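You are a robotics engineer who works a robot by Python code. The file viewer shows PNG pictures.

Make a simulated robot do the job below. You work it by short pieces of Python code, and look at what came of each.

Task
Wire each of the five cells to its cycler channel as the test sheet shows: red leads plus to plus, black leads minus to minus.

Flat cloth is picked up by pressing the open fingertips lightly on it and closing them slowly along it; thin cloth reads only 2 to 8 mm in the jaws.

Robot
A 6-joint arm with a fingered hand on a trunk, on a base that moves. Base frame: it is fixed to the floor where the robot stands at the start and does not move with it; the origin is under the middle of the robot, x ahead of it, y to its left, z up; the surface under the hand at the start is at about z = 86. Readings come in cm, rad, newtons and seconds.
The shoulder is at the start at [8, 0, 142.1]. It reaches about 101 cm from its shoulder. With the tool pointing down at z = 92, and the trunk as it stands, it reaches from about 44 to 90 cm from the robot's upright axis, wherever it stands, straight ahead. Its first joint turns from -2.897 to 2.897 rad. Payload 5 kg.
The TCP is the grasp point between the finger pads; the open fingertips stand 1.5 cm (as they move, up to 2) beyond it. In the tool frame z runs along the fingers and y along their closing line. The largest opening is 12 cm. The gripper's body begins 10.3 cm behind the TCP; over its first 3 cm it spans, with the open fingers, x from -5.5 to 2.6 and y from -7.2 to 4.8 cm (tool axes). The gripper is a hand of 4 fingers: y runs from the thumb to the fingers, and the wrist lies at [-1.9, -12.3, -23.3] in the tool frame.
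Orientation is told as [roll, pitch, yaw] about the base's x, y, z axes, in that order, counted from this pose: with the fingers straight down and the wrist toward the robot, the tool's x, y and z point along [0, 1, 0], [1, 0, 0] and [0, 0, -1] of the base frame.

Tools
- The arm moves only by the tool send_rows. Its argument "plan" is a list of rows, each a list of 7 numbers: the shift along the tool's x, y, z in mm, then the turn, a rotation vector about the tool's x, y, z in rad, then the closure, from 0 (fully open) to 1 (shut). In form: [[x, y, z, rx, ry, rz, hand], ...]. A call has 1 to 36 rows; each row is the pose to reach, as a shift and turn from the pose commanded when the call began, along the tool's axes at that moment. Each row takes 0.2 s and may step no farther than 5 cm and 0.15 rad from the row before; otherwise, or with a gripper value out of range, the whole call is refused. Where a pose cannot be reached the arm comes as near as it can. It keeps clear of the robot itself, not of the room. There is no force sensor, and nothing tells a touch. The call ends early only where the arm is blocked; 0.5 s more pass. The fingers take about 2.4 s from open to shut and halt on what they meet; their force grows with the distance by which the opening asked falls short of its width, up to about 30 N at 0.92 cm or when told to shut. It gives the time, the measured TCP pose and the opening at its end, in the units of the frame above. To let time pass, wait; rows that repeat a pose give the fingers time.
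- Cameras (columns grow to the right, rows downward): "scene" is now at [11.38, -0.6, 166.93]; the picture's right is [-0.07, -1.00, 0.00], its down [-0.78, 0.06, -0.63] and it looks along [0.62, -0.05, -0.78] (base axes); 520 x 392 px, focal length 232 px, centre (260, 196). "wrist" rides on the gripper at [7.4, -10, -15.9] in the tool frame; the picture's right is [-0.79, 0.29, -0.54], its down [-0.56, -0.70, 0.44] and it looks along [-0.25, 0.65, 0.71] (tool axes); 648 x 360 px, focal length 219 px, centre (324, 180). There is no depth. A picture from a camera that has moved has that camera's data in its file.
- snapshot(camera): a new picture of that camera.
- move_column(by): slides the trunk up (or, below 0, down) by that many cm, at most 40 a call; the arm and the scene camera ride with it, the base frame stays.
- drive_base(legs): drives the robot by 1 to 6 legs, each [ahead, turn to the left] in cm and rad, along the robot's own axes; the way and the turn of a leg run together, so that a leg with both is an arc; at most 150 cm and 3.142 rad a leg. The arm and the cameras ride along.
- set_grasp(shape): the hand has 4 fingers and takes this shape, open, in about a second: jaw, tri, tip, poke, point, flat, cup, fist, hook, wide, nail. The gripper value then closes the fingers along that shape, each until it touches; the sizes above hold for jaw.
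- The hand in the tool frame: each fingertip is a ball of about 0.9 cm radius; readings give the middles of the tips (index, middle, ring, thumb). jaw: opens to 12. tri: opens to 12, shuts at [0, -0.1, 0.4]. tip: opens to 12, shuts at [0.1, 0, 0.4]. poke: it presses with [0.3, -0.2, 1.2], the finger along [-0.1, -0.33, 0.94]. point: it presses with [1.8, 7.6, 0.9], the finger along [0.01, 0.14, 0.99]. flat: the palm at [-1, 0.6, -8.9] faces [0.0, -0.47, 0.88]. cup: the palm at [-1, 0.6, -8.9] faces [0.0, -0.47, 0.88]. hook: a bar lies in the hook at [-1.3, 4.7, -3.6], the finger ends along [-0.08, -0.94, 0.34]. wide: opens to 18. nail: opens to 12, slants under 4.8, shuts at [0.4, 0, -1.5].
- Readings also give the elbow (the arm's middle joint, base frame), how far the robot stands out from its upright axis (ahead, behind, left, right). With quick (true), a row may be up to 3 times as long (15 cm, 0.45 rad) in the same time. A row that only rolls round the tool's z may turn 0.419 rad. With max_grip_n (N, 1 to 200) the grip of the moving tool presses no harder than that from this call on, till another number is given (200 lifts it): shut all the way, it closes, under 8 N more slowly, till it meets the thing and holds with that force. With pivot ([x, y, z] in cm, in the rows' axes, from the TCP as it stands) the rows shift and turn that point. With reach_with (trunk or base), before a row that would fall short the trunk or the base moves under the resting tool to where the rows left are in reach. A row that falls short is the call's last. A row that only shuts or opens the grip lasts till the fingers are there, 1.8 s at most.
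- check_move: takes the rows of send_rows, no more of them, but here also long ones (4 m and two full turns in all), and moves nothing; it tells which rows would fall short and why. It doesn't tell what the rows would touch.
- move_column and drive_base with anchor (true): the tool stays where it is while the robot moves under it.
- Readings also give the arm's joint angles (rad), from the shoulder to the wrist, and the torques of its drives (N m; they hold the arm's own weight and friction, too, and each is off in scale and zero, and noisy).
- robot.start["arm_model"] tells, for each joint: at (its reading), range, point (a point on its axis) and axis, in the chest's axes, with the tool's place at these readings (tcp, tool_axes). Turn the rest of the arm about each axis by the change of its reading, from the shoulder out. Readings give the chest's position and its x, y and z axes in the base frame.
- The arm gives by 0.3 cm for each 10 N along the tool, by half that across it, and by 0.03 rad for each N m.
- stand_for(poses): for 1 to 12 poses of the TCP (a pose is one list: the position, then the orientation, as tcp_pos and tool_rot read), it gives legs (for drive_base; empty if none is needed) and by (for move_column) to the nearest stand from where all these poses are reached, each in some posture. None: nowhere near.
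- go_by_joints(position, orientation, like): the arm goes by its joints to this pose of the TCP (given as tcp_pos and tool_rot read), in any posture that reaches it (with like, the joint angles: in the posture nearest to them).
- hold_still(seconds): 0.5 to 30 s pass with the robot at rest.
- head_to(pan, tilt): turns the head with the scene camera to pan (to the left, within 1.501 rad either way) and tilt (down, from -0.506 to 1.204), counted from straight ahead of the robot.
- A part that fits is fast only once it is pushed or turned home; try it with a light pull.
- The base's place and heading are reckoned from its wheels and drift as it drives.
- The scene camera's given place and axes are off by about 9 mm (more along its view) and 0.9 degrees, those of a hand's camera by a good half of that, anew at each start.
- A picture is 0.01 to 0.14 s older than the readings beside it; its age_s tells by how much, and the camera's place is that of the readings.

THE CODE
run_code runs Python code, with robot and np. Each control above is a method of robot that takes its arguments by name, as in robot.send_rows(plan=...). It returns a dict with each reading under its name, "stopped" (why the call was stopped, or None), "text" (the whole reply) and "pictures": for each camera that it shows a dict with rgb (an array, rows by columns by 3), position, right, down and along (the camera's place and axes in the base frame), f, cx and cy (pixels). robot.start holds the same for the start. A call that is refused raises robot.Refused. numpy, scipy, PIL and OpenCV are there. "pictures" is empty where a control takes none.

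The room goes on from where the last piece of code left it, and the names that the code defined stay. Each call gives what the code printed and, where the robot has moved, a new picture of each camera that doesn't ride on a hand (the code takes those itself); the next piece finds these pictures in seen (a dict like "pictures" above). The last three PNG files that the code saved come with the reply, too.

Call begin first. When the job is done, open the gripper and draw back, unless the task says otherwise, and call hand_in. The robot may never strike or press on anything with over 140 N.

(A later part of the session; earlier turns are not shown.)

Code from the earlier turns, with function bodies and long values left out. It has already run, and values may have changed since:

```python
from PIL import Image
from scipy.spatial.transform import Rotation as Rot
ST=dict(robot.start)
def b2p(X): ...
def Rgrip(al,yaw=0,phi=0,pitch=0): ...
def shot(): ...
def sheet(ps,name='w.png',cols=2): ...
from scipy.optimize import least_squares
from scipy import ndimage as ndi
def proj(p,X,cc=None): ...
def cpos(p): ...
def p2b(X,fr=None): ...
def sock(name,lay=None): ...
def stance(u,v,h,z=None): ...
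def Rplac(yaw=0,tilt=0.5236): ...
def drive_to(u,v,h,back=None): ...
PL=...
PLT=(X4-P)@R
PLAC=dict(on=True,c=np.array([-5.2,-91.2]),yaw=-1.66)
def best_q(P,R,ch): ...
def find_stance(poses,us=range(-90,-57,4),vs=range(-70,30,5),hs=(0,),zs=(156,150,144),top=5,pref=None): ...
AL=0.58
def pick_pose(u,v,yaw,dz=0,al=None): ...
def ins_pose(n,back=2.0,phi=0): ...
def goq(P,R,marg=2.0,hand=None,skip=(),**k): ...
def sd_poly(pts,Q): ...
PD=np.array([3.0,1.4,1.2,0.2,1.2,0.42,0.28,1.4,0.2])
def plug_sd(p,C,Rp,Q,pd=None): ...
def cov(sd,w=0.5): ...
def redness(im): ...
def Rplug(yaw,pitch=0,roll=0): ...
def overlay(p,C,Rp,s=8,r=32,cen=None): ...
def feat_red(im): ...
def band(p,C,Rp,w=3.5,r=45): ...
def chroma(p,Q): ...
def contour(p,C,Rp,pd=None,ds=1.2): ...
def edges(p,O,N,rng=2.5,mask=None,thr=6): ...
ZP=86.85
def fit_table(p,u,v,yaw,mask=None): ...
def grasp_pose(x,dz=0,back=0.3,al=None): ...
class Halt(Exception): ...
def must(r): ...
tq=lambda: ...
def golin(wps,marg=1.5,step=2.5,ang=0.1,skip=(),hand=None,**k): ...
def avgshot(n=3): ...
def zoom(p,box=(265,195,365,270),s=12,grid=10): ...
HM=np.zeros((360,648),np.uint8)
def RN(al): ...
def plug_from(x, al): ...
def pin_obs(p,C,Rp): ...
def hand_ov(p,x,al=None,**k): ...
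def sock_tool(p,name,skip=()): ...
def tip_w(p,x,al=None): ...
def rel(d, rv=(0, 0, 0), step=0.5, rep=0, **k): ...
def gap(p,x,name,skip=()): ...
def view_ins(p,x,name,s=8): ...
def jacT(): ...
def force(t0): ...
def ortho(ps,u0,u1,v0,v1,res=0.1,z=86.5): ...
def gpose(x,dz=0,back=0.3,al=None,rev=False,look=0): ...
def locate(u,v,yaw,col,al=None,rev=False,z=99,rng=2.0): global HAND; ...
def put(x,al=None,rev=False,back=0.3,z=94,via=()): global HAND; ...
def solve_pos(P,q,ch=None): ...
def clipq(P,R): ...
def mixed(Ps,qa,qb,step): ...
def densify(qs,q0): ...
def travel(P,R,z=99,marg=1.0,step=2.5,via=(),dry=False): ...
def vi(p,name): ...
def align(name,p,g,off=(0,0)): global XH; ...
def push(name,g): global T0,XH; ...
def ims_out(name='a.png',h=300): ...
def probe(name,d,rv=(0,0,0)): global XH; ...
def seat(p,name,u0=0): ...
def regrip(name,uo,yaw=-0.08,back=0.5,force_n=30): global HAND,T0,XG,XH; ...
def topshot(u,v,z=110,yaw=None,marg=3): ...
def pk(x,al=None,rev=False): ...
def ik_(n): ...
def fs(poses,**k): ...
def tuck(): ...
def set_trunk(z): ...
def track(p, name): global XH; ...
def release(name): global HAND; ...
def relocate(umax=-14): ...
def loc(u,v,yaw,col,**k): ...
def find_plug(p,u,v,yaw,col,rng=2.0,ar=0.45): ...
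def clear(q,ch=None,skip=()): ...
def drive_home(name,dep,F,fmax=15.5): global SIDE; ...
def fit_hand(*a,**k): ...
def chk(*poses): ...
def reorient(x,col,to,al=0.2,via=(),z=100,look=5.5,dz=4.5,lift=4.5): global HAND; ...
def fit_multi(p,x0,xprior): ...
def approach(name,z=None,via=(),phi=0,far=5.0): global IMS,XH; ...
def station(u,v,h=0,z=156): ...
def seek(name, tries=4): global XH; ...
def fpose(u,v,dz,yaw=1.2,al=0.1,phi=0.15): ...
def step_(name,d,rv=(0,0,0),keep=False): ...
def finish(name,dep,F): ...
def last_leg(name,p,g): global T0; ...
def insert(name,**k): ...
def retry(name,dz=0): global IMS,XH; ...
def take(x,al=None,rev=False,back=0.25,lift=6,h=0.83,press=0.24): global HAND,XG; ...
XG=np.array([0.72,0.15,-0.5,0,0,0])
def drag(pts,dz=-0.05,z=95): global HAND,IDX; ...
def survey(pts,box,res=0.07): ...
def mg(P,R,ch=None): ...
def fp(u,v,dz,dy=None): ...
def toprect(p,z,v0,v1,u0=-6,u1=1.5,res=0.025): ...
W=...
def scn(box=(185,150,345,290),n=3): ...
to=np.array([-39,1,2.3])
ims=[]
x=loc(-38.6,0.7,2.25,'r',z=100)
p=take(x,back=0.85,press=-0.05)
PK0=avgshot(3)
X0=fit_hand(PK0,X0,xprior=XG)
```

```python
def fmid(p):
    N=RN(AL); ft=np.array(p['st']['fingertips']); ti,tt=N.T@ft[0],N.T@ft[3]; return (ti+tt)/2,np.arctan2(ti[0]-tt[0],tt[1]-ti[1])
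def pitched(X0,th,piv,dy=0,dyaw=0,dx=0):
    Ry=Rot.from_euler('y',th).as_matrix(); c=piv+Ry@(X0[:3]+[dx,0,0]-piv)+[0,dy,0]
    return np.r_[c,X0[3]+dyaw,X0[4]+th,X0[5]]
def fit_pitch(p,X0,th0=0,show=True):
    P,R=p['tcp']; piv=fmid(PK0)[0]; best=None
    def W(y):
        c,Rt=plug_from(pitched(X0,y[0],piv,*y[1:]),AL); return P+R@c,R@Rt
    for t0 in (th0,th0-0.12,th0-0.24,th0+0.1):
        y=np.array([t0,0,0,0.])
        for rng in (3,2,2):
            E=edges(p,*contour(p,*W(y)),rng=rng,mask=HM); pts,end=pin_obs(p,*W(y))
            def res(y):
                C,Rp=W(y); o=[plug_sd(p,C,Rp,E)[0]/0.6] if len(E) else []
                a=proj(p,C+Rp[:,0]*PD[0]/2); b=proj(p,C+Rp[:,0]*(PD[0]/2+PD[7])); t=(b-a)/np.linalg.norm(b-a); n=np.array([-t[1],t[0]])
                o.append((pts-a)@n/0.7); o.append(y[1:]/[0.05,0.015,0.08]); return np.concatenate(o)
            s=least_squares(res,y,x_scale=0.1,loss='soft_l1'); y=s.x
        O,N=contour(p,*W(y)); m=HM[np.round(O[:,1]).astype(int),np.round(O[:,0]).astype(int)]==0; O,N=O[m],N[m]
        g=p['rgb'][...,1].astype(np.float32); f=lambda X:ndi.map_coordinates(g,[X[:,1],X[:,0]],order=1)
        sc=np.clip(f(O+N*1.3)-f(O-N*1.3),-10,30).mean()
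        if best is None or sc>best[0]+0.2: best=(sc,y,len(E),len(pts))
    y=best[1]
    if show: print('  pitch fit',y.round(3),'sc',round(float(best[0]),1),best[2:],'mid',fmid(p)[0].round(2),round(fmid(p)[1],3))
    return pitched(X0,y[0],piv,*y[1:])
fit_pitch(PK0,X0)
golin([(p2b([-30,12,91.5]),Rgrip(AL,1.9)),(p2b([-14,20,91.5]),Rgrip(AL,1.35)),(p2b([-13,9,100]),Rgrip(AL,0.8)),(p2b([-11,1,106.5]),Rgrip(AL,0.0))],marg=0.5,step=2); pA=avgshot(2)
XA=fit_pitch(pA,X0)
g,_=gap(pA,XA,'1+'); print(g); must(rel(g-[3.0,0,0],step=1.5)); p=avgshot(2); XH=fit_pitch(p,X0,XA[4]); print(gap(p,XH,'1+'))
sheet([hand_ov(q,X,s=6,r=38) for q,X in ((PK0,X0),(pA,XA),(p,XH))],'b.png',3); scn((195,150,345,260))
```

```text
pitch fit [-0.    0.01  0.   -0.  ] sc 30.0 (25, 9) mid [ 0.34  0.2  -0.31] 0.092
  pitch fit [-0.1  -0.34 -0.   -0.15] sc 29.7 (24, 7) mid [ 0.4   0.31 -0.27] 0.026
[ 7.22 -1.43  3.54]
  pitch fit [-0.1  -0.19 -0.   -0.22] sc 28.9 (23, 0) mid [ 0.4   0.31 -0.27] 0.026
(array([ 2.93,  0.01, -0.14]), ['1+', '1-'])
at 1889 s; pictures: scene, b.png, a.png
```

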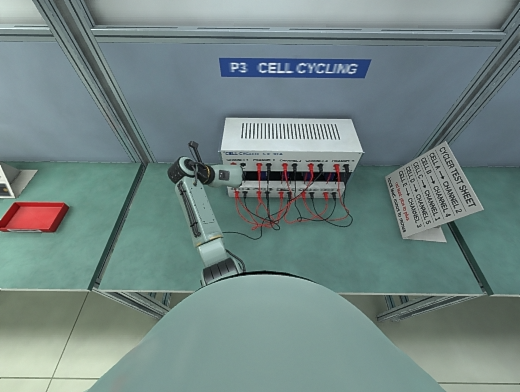

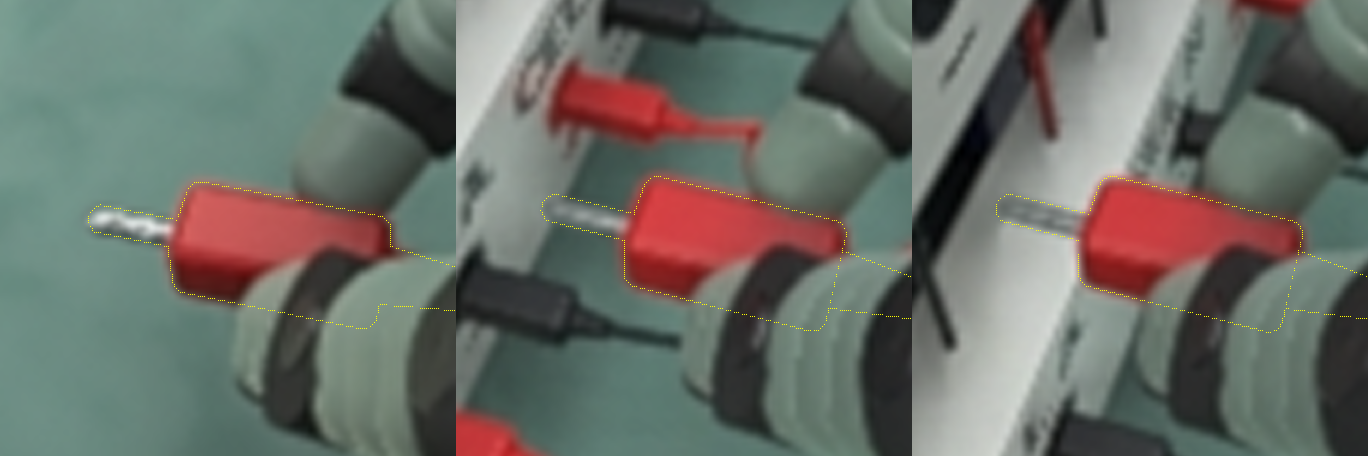

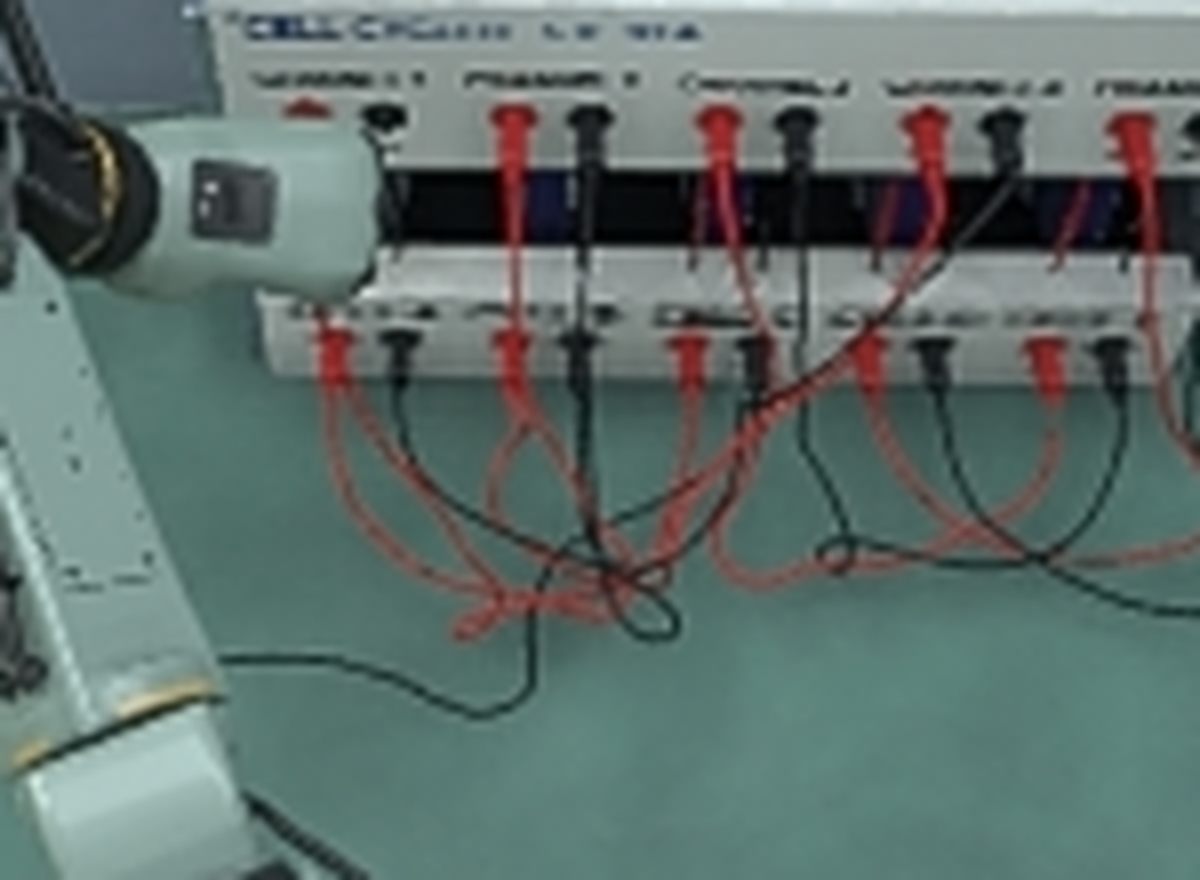

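```python
XG[0]=1.0; XH=np.array([1.0,0.2,-0.58,0.02,0,0.02]); ok=retry('1+'); print(ok)
if ok: rel([-9,0,2],step=2.5)
```

```text
inhand [ 0.96  0.22 -0.54  0.02 -0.    0.03] 28.1
g [2.91 0.17 0.12]
  inhand [ 1.117  0.261 -0.565  0.063 -0.006  0.025] nE 25 0 rms 0.23 yaw_f 0.094 mid [ 0.387  0.18  -0.189]
near [ 1.21 -0.06  0.1 ] ['1+', '1-']
last [ 0.36 -0.1  -0.01] [ 1.05  0.1  -0.54  0.06  0.    0.02]
  d [0.76, 0.0, 0.0] depth 0.23 [-0.07 -0.08] tcp [ -3.6   -0.23 110.26] F [-1.  1.  1.] yp [ 0.07 -0.01] gap 0.69 
  d [0.25, 0.0, 0.0] depth 0.25 [-0.03 -0.07] tcp [ -3.53  -0.17 110.18] F [ 2. -1.  0.] yp [ 0.08 -0.01] gap 0.7 
  d [0.25, 0.0, 0.0] depth 0.27 [-0.09 -0.17] tcp [ -3.48  -0.17 110.36] F [4. 0. 0.] yp [ 0.08 -0.01] gap 0.69 
  d [0.25, 0.0, 0.0] depth 0.42 [-0.09 -0.07] tcp [ -3.12  -0.08 110.25] F [ 4. -1.  1.] yp [ 0.08 -0.01] gap 0.69 
  d [0.4, 0.09, -0.07] depth 0.64 [-0.05 -0.06] tcp [ -3.02  -0.11 110.25] F [11.  0. -1.] yp [0.05 0.  ] gap 0.69 
  d [0.4, 0.09, -0.07] depth 0.77 [-0.12 -0.14] tcp [ -2.83  -0.03 110.25] F [15. -0. -3.] yp [ 0.08 -0.  ] gap 0.68 
  d [0.1, 0.25, 0.0] depth 0.78 [-0.09 -0.12] tcp [ -2.69   0.03 110.25] F [14.  3. -2.] yp [ 0.09 -0.  ] gap 0.68 
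  d [0.15, 0.1, -0.25] depth 0.85 [-0.03  0.02] tcp [ -2.6    0.04 110.13] F [17.  5. -6.] yp [ 0.08 -0.02] gap 0.66 
  d [0.15, 0.15, 0.0] depth 0.82 [-0.14 -0.12] tcp [ -2.54   0.12 110.23] F [17.  5. -5.] yp [ 0.1  -0.01] gap 0.66 
  d [0.1, 0.0, 0.45] depth 1.46 [-0.19 -0.4 ] tcp [ -2.12   0.2  110.44] F [12.  5. -2.] yp [ 0.08 -0.04] gap 0.68 
  d [0.35, -0.1, 0.0] depth 1.50 [-0.19 -0.22] tcp [ -1.98   0.06 110.34] F [16.  4. -2.] yp [ 0.11 -0.03] gap 0.68 
SEAT 1+ [-0.12 -0.03  0.01  0.01 -0.   -0.01] 29
-0.11772401515629781
at 1912 s; pictures: scene, a.png
```

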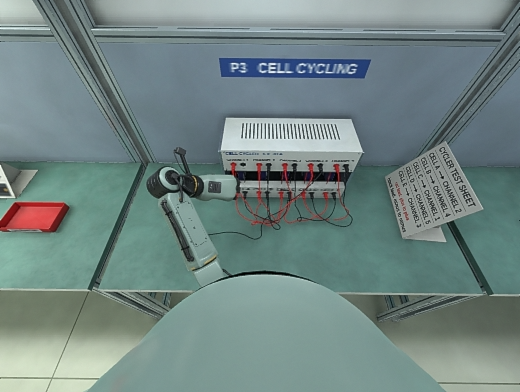

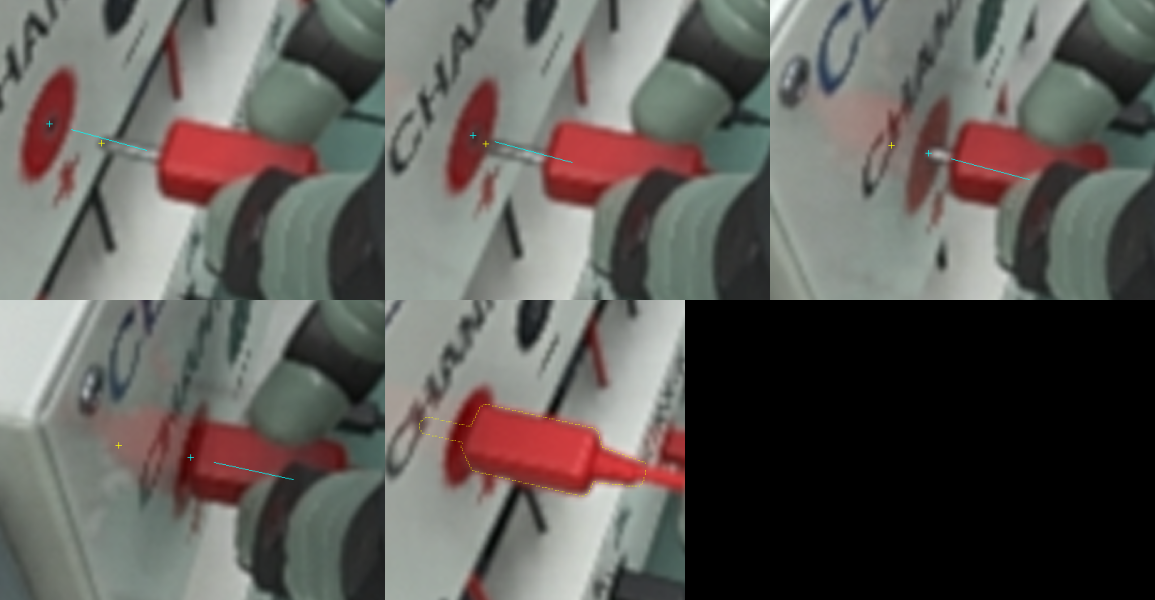

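```python
travel(p2b([-22,4,109]),Rgrip(0.3,0.9,0.1),z=109,step=3)
M=survey([(-25,5,101),(-26,-8,104)],(-38,-2,-24,28),0.045)
```

```text
at 1921 s; pictures: scene, a.png
```

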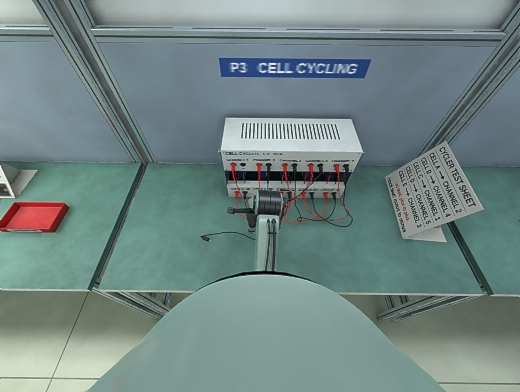

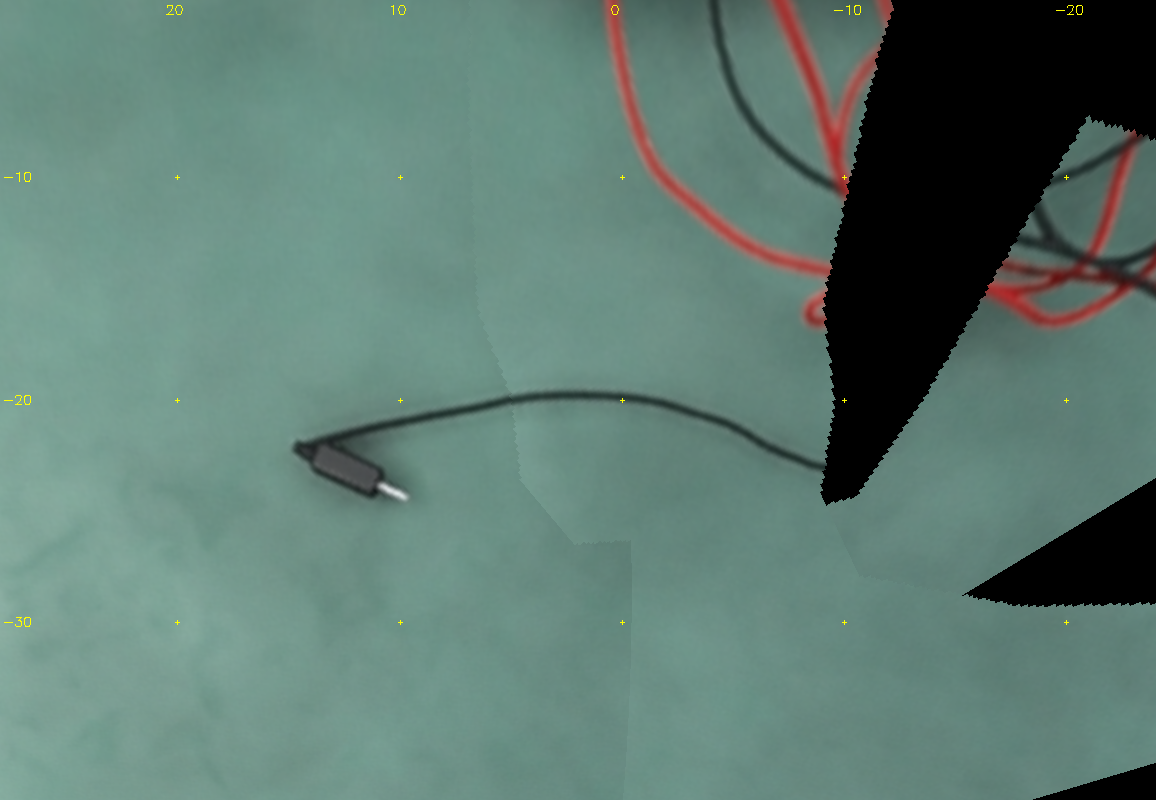

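```python
x=np.array([-23.1,12.4,4.3]); to=np.array([-22,15,1.55])
chk(gpose(x,0,-0.5,0.15),gpose(x,3,-0.5,0.15),gpose(to,0,-0.5,0.15),*pk(to),*ik_('1-'))
HAND=0.83
travel(*gpose(np.array([x[0],x[1],3.5]),4.5,0,0.15,look=5.5),z=100); p=avgshot(2); x=find_plug(p,*x,'k')
Image.fromarray(overlay(p,p2b([x[0],x[1],ZP]),Rplug(x[2]),s=4,r=50)).save('c.png')
```

```text
out of reach
out of reach
(array([-0.55,  0.11,  1.41, -0.29, -0.91,  0.73]), np.float64(2.21), {})
(array([-0.32,  0.02,  1.38,  0.36, -0.61,  0.34]), np.float64(1.21), {})
(array([-0.19, -0.04,  1.58,  0.43, -0.8 ,  0.23]), np.float64(1.66), {})
(array([-0.35,  0.52,  1.32, -0.8 , -1.56,  2.02]), np.float64(1.78), {'cycler': (0.9, 'tip'), 'leads': (2.2, 'fing')})
(array([-0.4 ,  0.36,  1.59, -0.82, -1.67,  1.98]), np.float64(1.37), {'leads': (4.0, 'tip')})
Traceback (most recent call last):
  File "code189", line 4, in <module>
    travel(*gpose(np.array([x[0],x[1],3.5]),4.5,0,0.15,look=5.5),z=100); p=avgshot(2); x=find_plug(p,*x,'k')
    ~~~~~~^^^^^^^^^^^^^^^^^^^^^^^^^^^^^^^^^^^^^^^^^^^^^^^^^^^^^^^^^^^^^
  File "code61", line 31, in travel
    if q1 is None: raise Halt('out of reach')
                   ^^^^^^^^^^^^^^^^^^^^^^^^^^
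Halt: out of reach
at 1921 s; pictures: none, as the robot has not moved
```

```python
drag([(-22.4,7.2),(-18,6.2),(-15.5,3)],z=96)
M=survey([(-23,3,101)],(-38,-2,-10,28),0.045)
```

```text
13 rows
at 1932 s; pictures: scene, b.png, a.png
```

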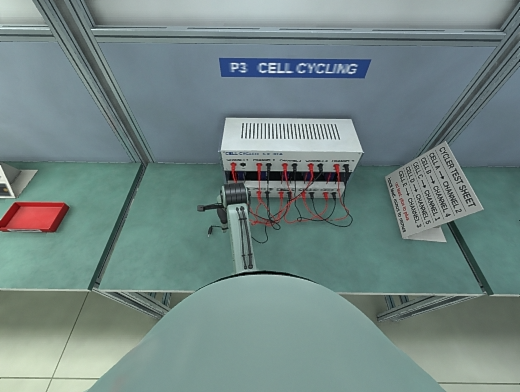

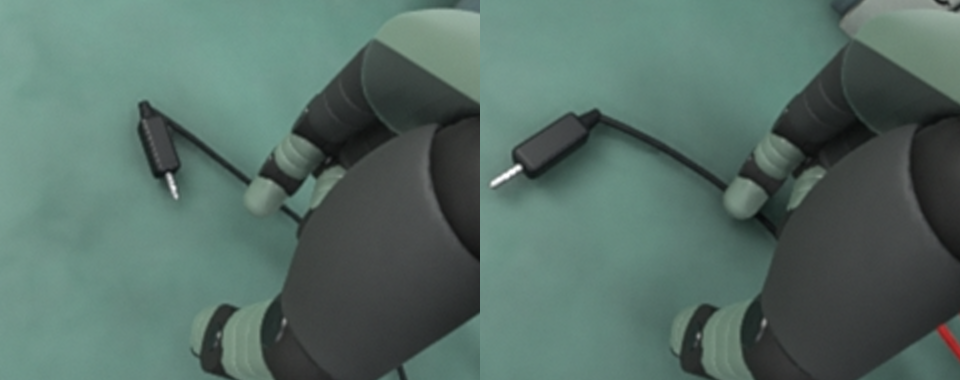

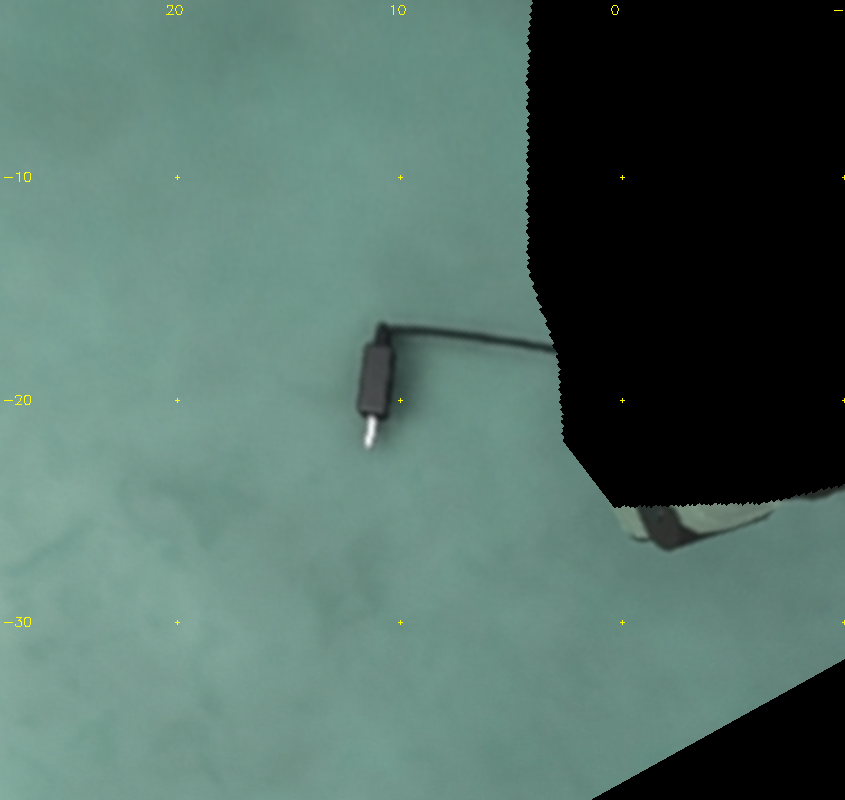

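```python
x=np.array([-19.1,11.1,3.03]); to=np.array([-22,14,1.55])
chk(*pk(x,0.15),*pk(x))
HAND=0.83
travel(*gpose(np.array([x[0],x[1],2.6]),4.5,0,0.15,look=5.5),z=98); p=avgshot(2); x=find_plug(p,*x,'k')
Image.fromarray(overlay(p,p2b([x[0],x[1],ZP]),Rplug(x[2]),s=4,r=50)).save('c.png')
p=take(x,al=0.15,back=0.3,lift=3,press=0.15)
put(to,al=0.15,z=89.5,via=[gpose(np.array([-22,9,1.7]),3,0.3,0.15)])
M=survey([(-25,4,101)],(-38,-2,-10,28),0.045)
```

```text
(array([-0.17,  0.56,  0.72,  0.69, -1.29, -1.43]), np.float64(0.93), {'leads': (3.2, 'fore')})
(array([-0.15,  0.73,  0.55,  0.69, -1.3 , -1.45]), np.float64(0.5), {'cycler': (4.0, 'fore'), 'leads': (0.4, 'hand')})
out of reach
out of reach
plug [-19.41  10.89   3.01] score 1.24 edges 55 0.28
gap 0.61 0.6 XG [ 0.65  0.01 -0.49] zraw -0.47 [0.3, 1.25, 0.49] [0.1, -1.49, 0.32]
at 1955 s; pictures: scene, c.png, b.png, a.png
```

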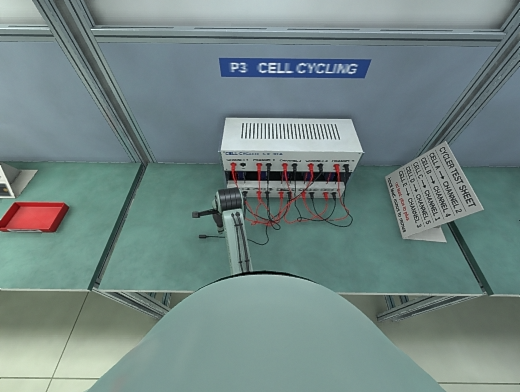

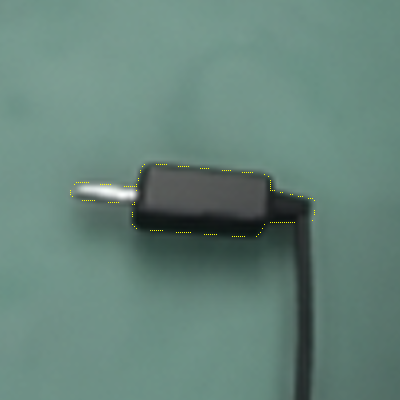

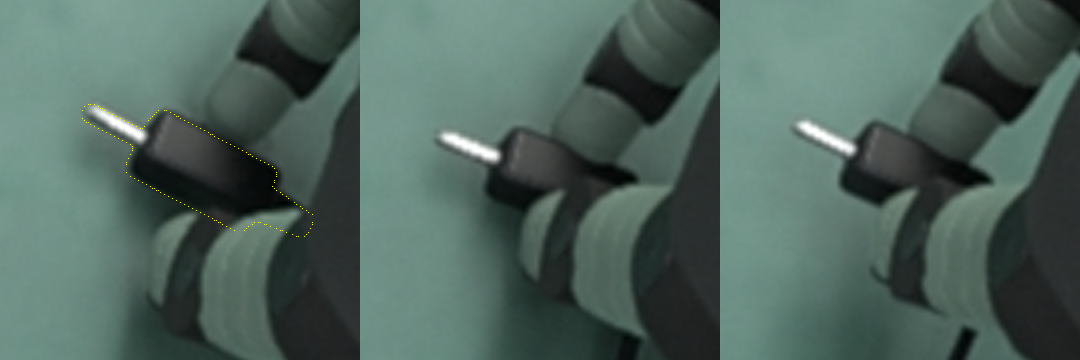

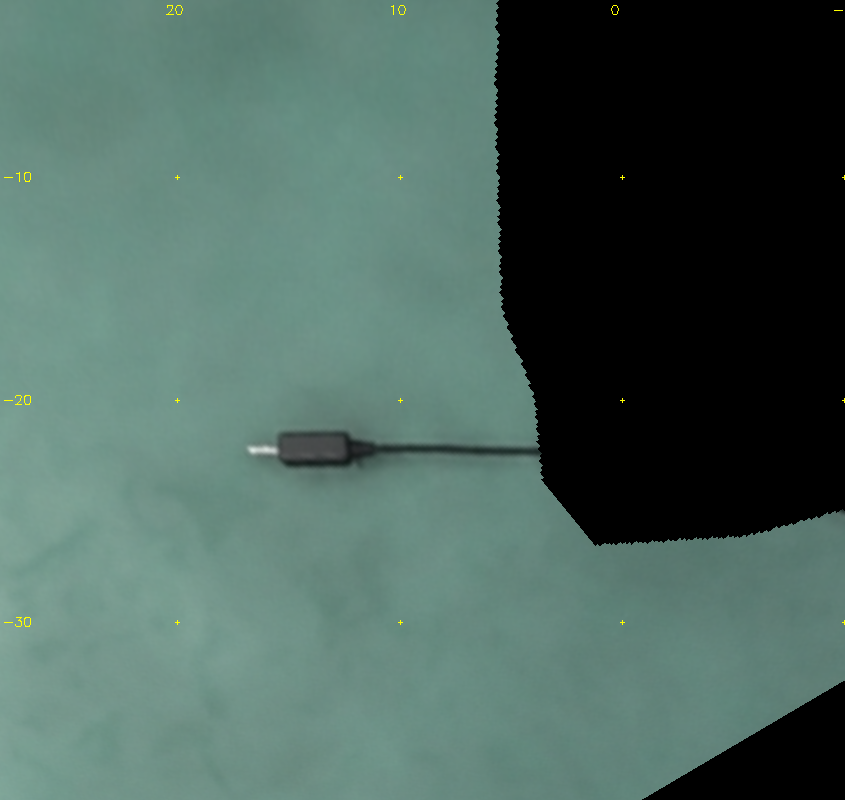

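```python
sock_tool0=sock_tool; DS={}
def sock_tool(p,name,skip=()):
    S,ns=sock_tool0(p,name,skip)
    if name in ns: DS[name]=S-p2b(sock(name))
    elif not ns and name in DS: S=S+DS[name]
    return S,ns
x=loc(-22.2,13.9,1.57,'k',z=98); p=take(x,back=0.35,press=0.1)
if ST['finger_gap']<1.25:
    golin([(p2b([-20,4,100]),Rgrip(AL,0.9)),(p2b([-15,-4,108]),Rgrip(AL,0.1))],marg=0.5,step=2)
    ok=insert('1-',z=108); print(ok,DS)
    if ok: rel([-9,0,2],step=2.5)
```

```text
plug [-22.38  13.87   1.59] score 1.26 edges 48 0.19
gap 0.84 0.94 XG [ 0.44  0.1  -0.59] zraw -0.67 [0.2, 1.24, 0.47] [0.15, -1.6, 0.26]
  inhand [ 0.5   0.06 -0.53  0.04 -0.01  0.03] 26.7
far [ 4.88  0.07 -0.18] ['1-']
  inhand [ 0.533  0.051 -0.532  0.048 -0.001  0.014] nE 18 0 rms 0.18 yaw_f 0.105 mid [ 0.443  0.095 -0.23 ]
near [1.16 0.01 0.24] ['1-']
last [ 0.48 -0.04 -0.2 ] [ 0.54 -0.03 -0.52  0.05  0.    0.  ]
  d [0.88, 0.0, 0.0] depth 0.37 [-0.02 -0.06] tcp [ -3.15  -4.08 110.23] F [ 1. -1. -1.] yp [ 0.04 -0.  ] gap 0.92 
  d [0.25, 0.0, 0.0] depth 0.58 [-0.08 -0.08] tcp [ -2.79  -4.14 110.33] F [ 3. -0. -1.] yp [0.05 0.01] gap 0.82 
  d [0.4, 0.09, -0.07] depth 0.67 [-0.14 -0.06] tcp [ -2.69  -3.97 110.28] F [ 6.  0. -0.] yp [0.05 0.01] gap 0.83 
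  d [0.4, 0.09, -0.07] depth 0.85 [-0.1  0.1] tcp [ -2.46  -3.94 110.12] F [ 9.  1. -1.] yp [0.04 0.01] gap 0.84 
  d [0.4, 0.09, -0.07] depth 1.53 [-0.08 -0.01] tcp [ -1.96  -3.88 110.16] F [ 9.  2. -3.] yp [ 0.02 -0.01] gap 0.84 
  d [0.4, 0.0, -0.02] depth 1.60 [-0.11  0.  ] tcp [ -2.01  -3.92 110.16] F [14.  1. -3.] yp [ 0.02 -0.01] gap 0.84 
  d [0.4, 0.0, -0.02] depth 1.66 [-0.25 -0.08] tcp [ -1.87  -3.91 110.23] F [20.  1. -3.] yp [ 0.06 -0.01] gap 0.86 
SEAT 1- [ 0.02  0.08 -0.02  0.01  0.    0.09] 31
0.01687730589430767 {'1-': array([-0.05,  0.  , -0.02])}
at 1991 s; pictures: scene, c.png, b.png, a.png
```

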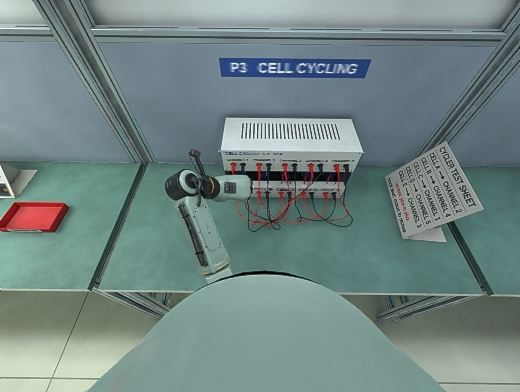

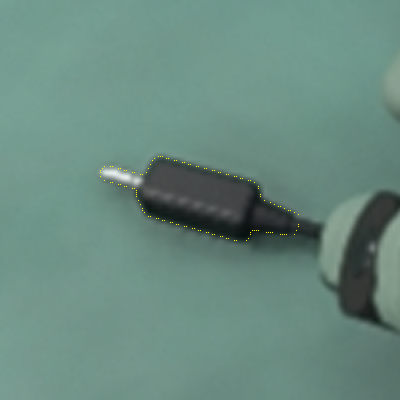

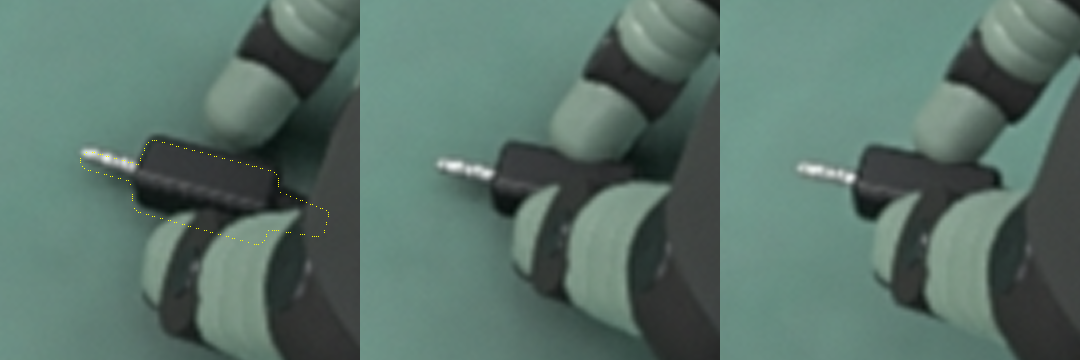

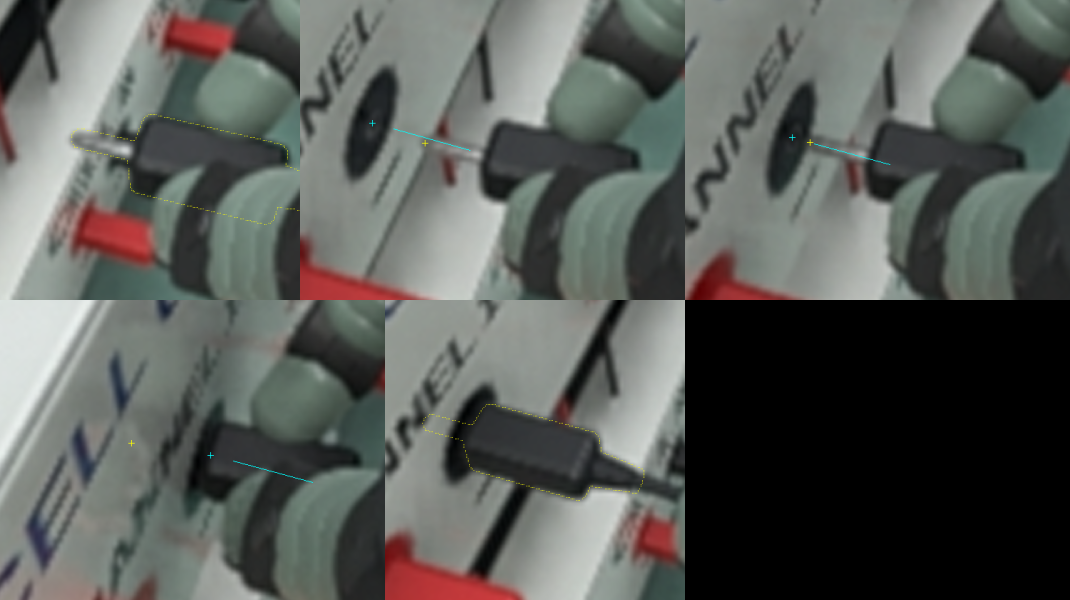

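```python
CH=[]
for v in (-7,-20,-33,-46):
    try:
        golin([(p2b([-14,v,113]),Rgrip(AL-0.1,0))],marg=1.5,step=3); CH.append(avgshot(3)); print(v,b2p(CH[-1]['position']))
    except Halt as e: print(v,e)
up=[toprect(q,110.29,v0,v0+28,res=0.025) for q,v0 in zip(CH,(-24,-37,-50,-52))]
sheet(up,'a.png',1)
lo=[toprect(q,90.79,v0,v0+28,res=0.025) for q,v0 in zip(CH,(-24,-37,-50,-52))]
sheet(lo,'b.png',1)
```

```text
-7 [-14.94   3.19 130.57]
-20 [-14.86 -10.25 130.55]
-33 [-14.82 -23.02 130.76]
-46 [-14.71 -36.   130.65]
at 1999 s; pictures: scene, a.png, b.png
```

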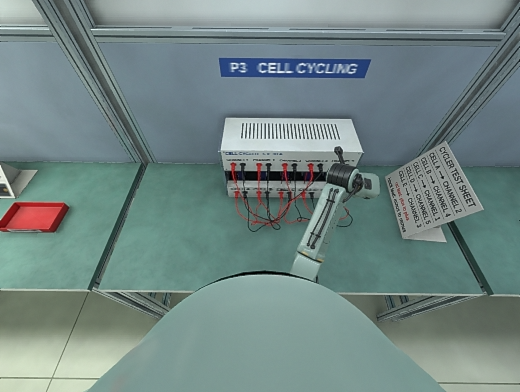

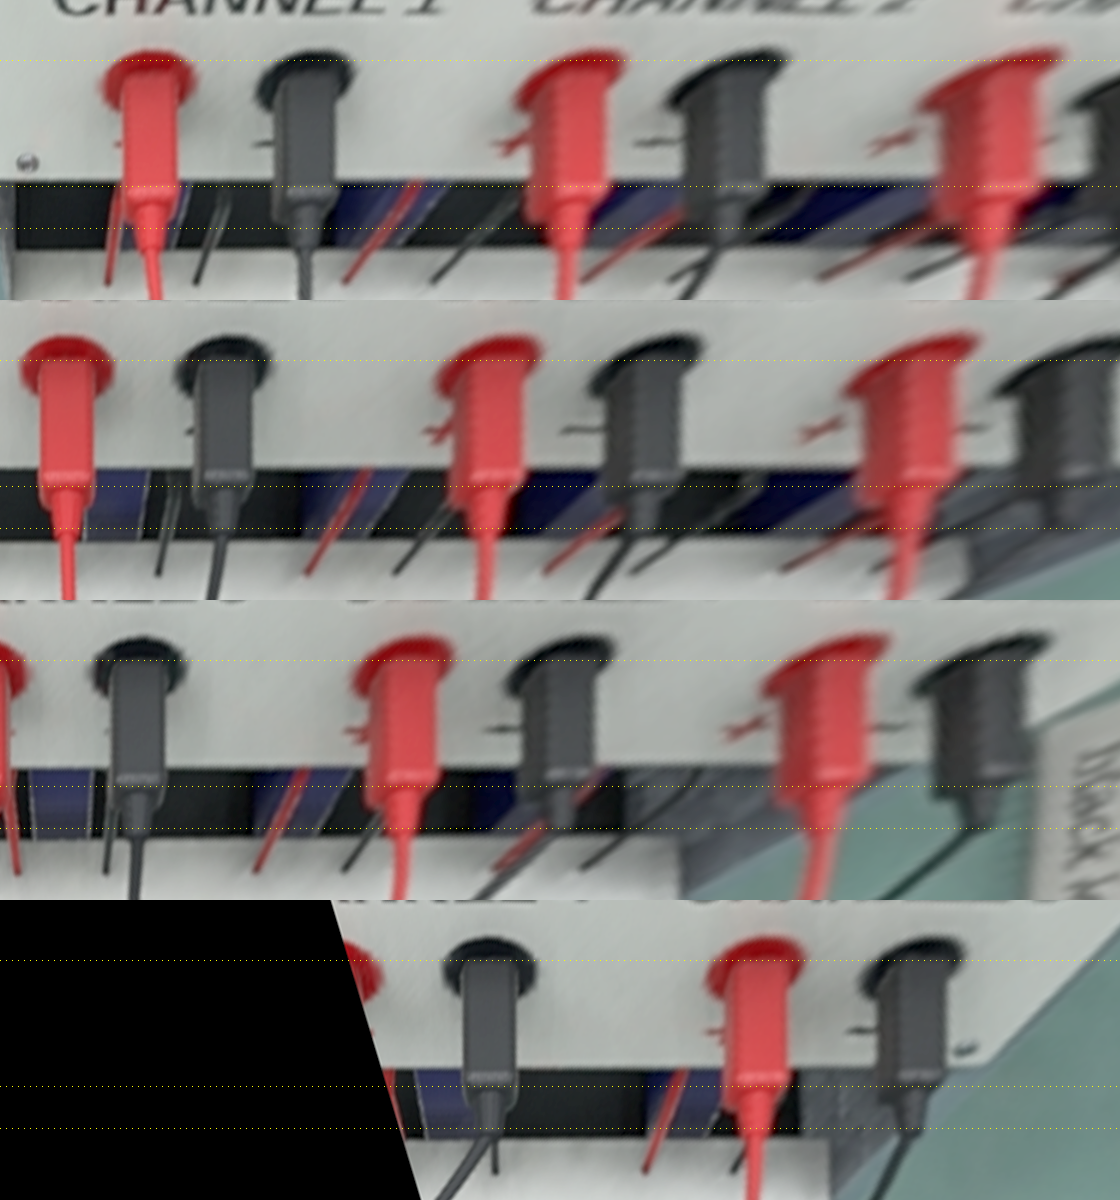

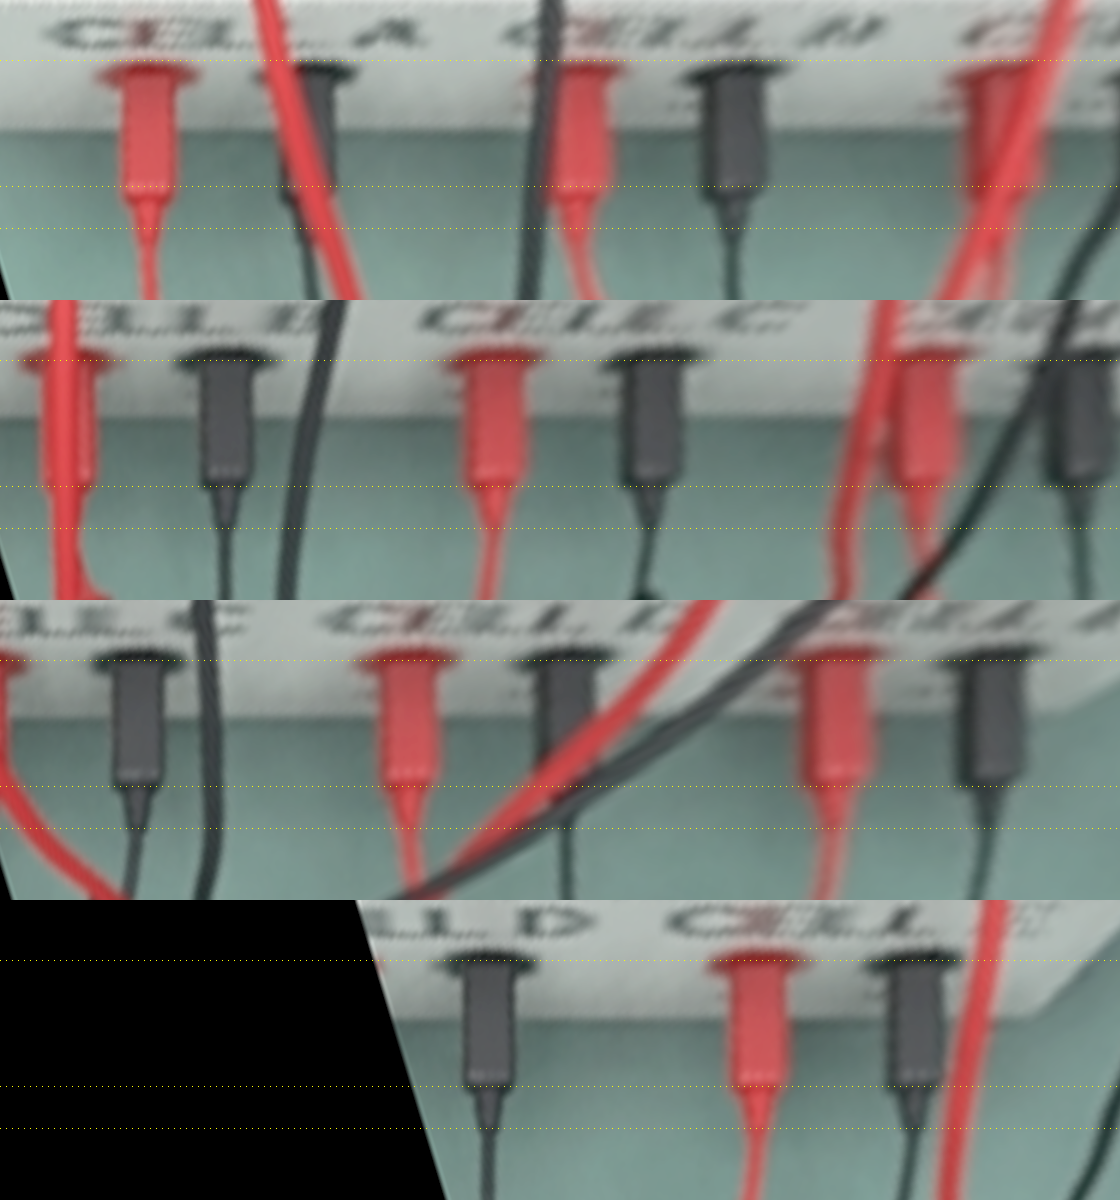

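```python
print('PL',PL,'\nPLT',PLT,'\nPLAC',PLAC)
rel([-6,0,0],step=3)
M=survey([(-24,-52,110),(-24,-34,110)],(-40,2,-62,4),0.055)
Image.fromarray(CH[-1]['rgb']).resize((1296,720),Image.LANCZOS).save('b.png')
Image.fromarray(robot.start['pictures']['scene']['rgb']).resize((1040,784),Image.LANCZOS).save('c.png')
```

```text
PL [[-16.02 -16.05 112.79]
 [-16.02 -52.05 112.79]
 [-31.03 -16.05  86.2 ]
 [-31.03 -52.05  86.2 ]
 [-11.8  -16.05  86.1 ]
 [-11.8  -52.05  86.1 ]] 
PLT [[ 17.57   1.28  -2.95]
 [-18.26  -2.19  -2.62]
 [ 17.76   2.33  27.56]
 [-18.07  -1.14  27.9 ]
 [ 16.08  18.72  17.64]
 [-19.75  15.24  17.97]] 
PLAC {'on': True, 'c': array([ -5.2, -91.2]), 'yaw': -1.66}
at 2005 s; pictures: scene, a.png, b.png, c.png
```

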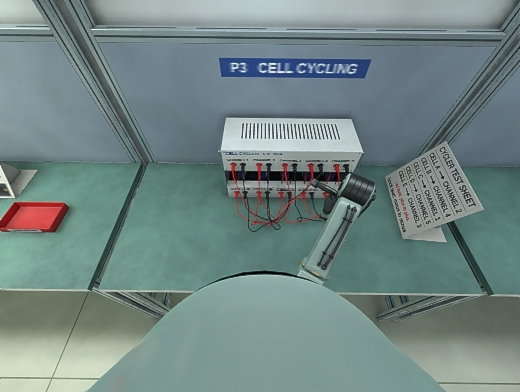

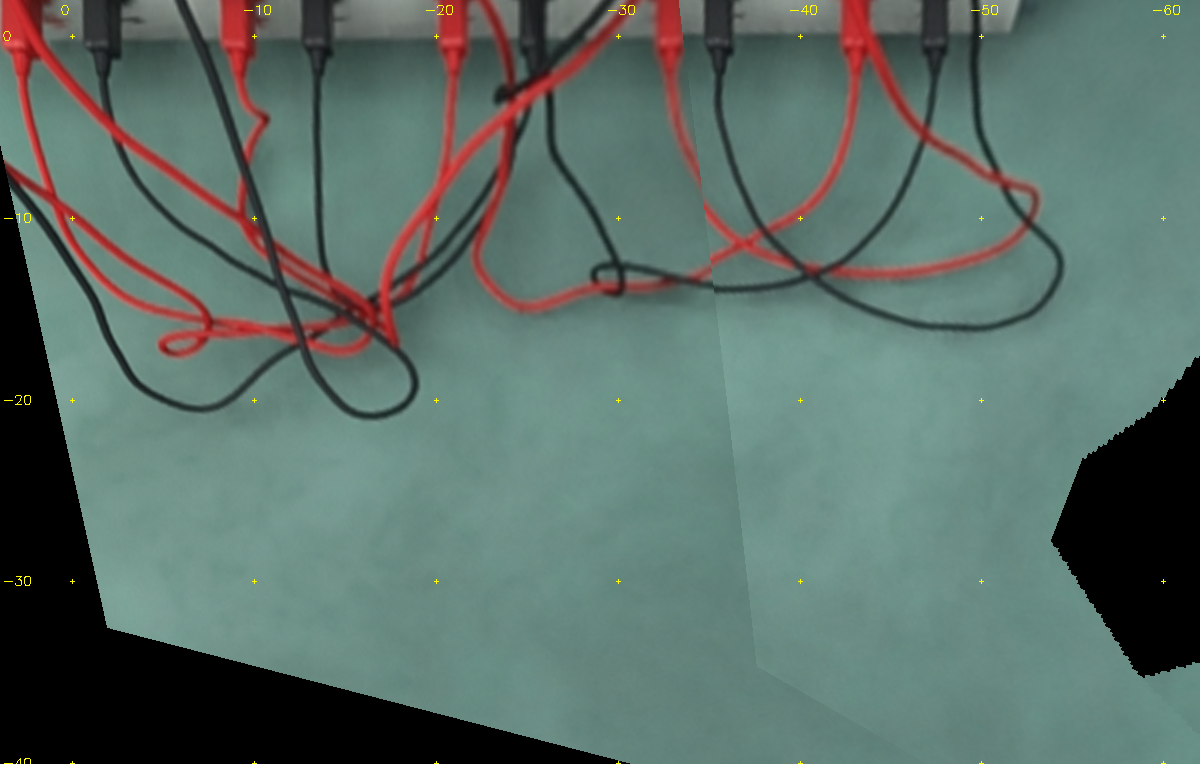

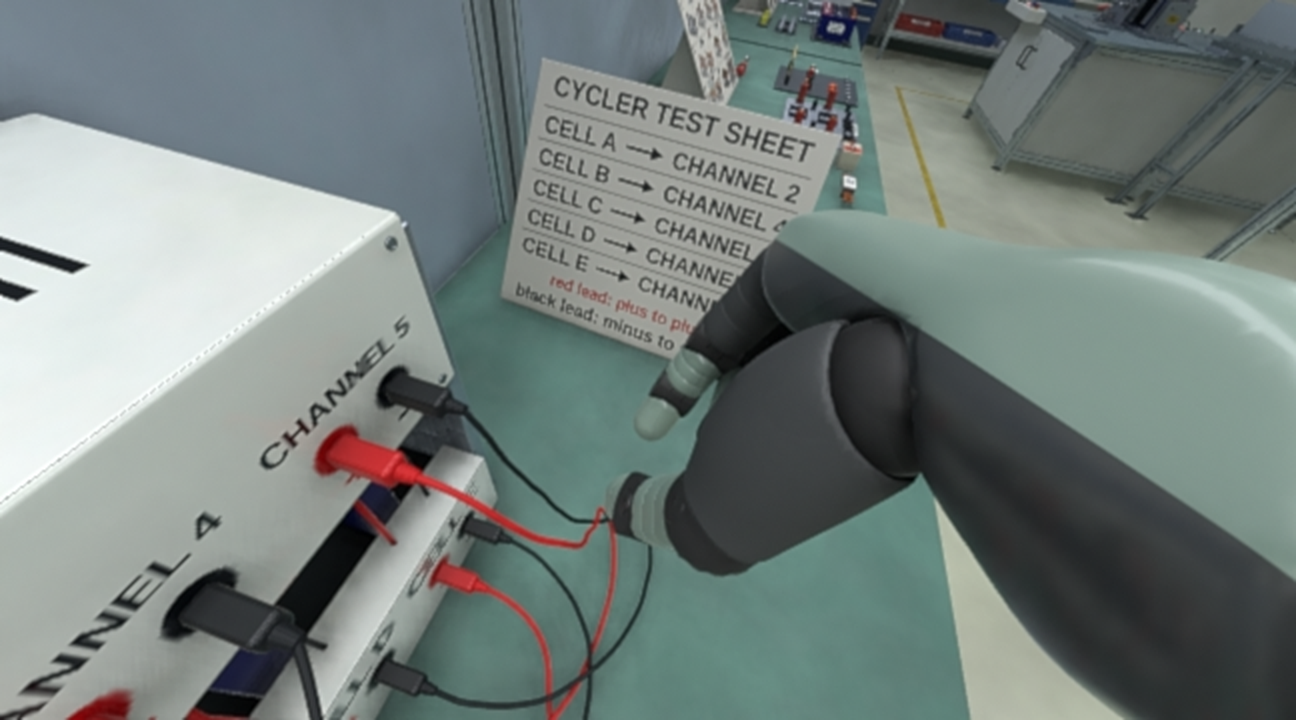

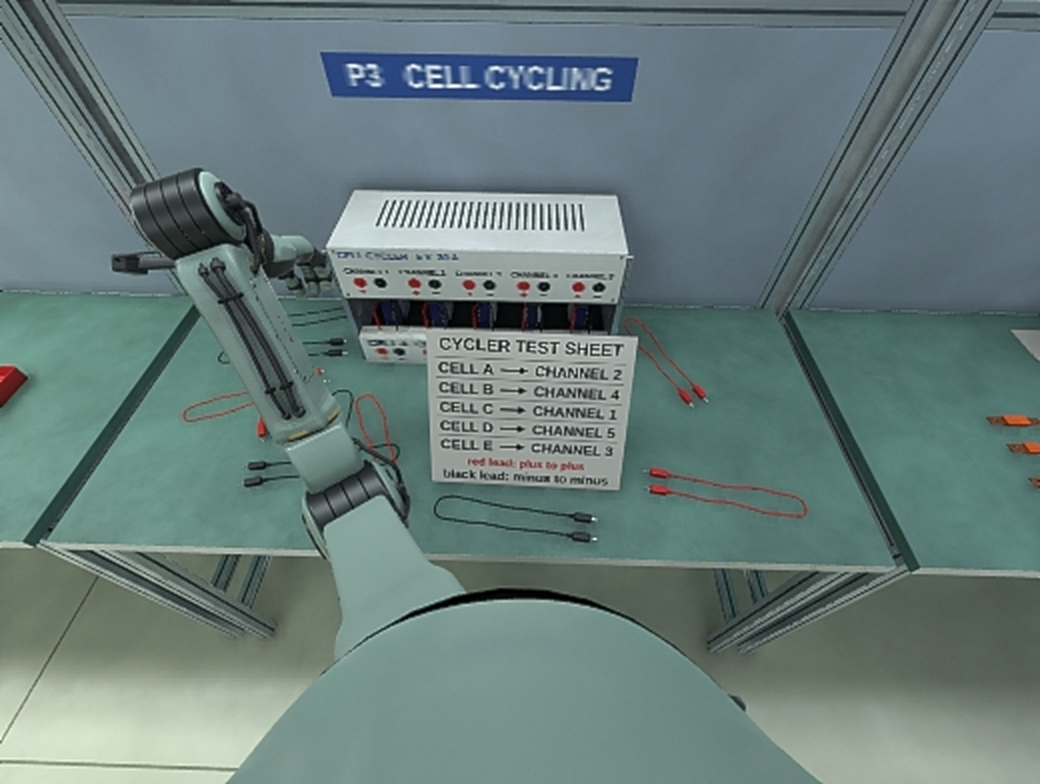

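```python
ch=stance(-81,-71,0,156)
def pg(u,v,z,yaw,t=0.51): return p2b([u,v,z]),Rplac(yaw,t)
print([mg(*pg(*a),ch) for a in [(-5.1,-89.8,110.3,-1.66),(-5.1,-89.8,115.8,-1.66),(-10,-86,115.8,-1.2),(-18,-81,115.8,-0.6),(-25,-72,115.8,0),(-28,-55,115.8,0.05),(-29,-35,115.8,0.05),(-30.5,-35,112.6,0.05,0.38),(-27,-35,110.4,0.05)]])
tuck(); drive_to(-81,-71,0)
print(ST.keys())
```

```text
[1.1, 0.6, 0.2, -0.3, -0.8, -0.9, -0.4, 0.1, 0.3]
[[0, -1.6263220263430154], [58.6514551888783, 0], [0, 1.6177524601988504]] None [-81.58 -69.72  -0.  ]
dict_keys(['stopped', 'text', 'time_s', 'tcp_pos', 'tool_rot', 'finger_gap', 'shape', 'fingertips', 'joint angles', 'joint torques', 'elbow', 'trunk travel left (down, up)', 'robot x, y, heading', 'stands out', 'chest position', 'chest axes', 'head pan, tilt'])
at 2021 s; pictures: scene
```

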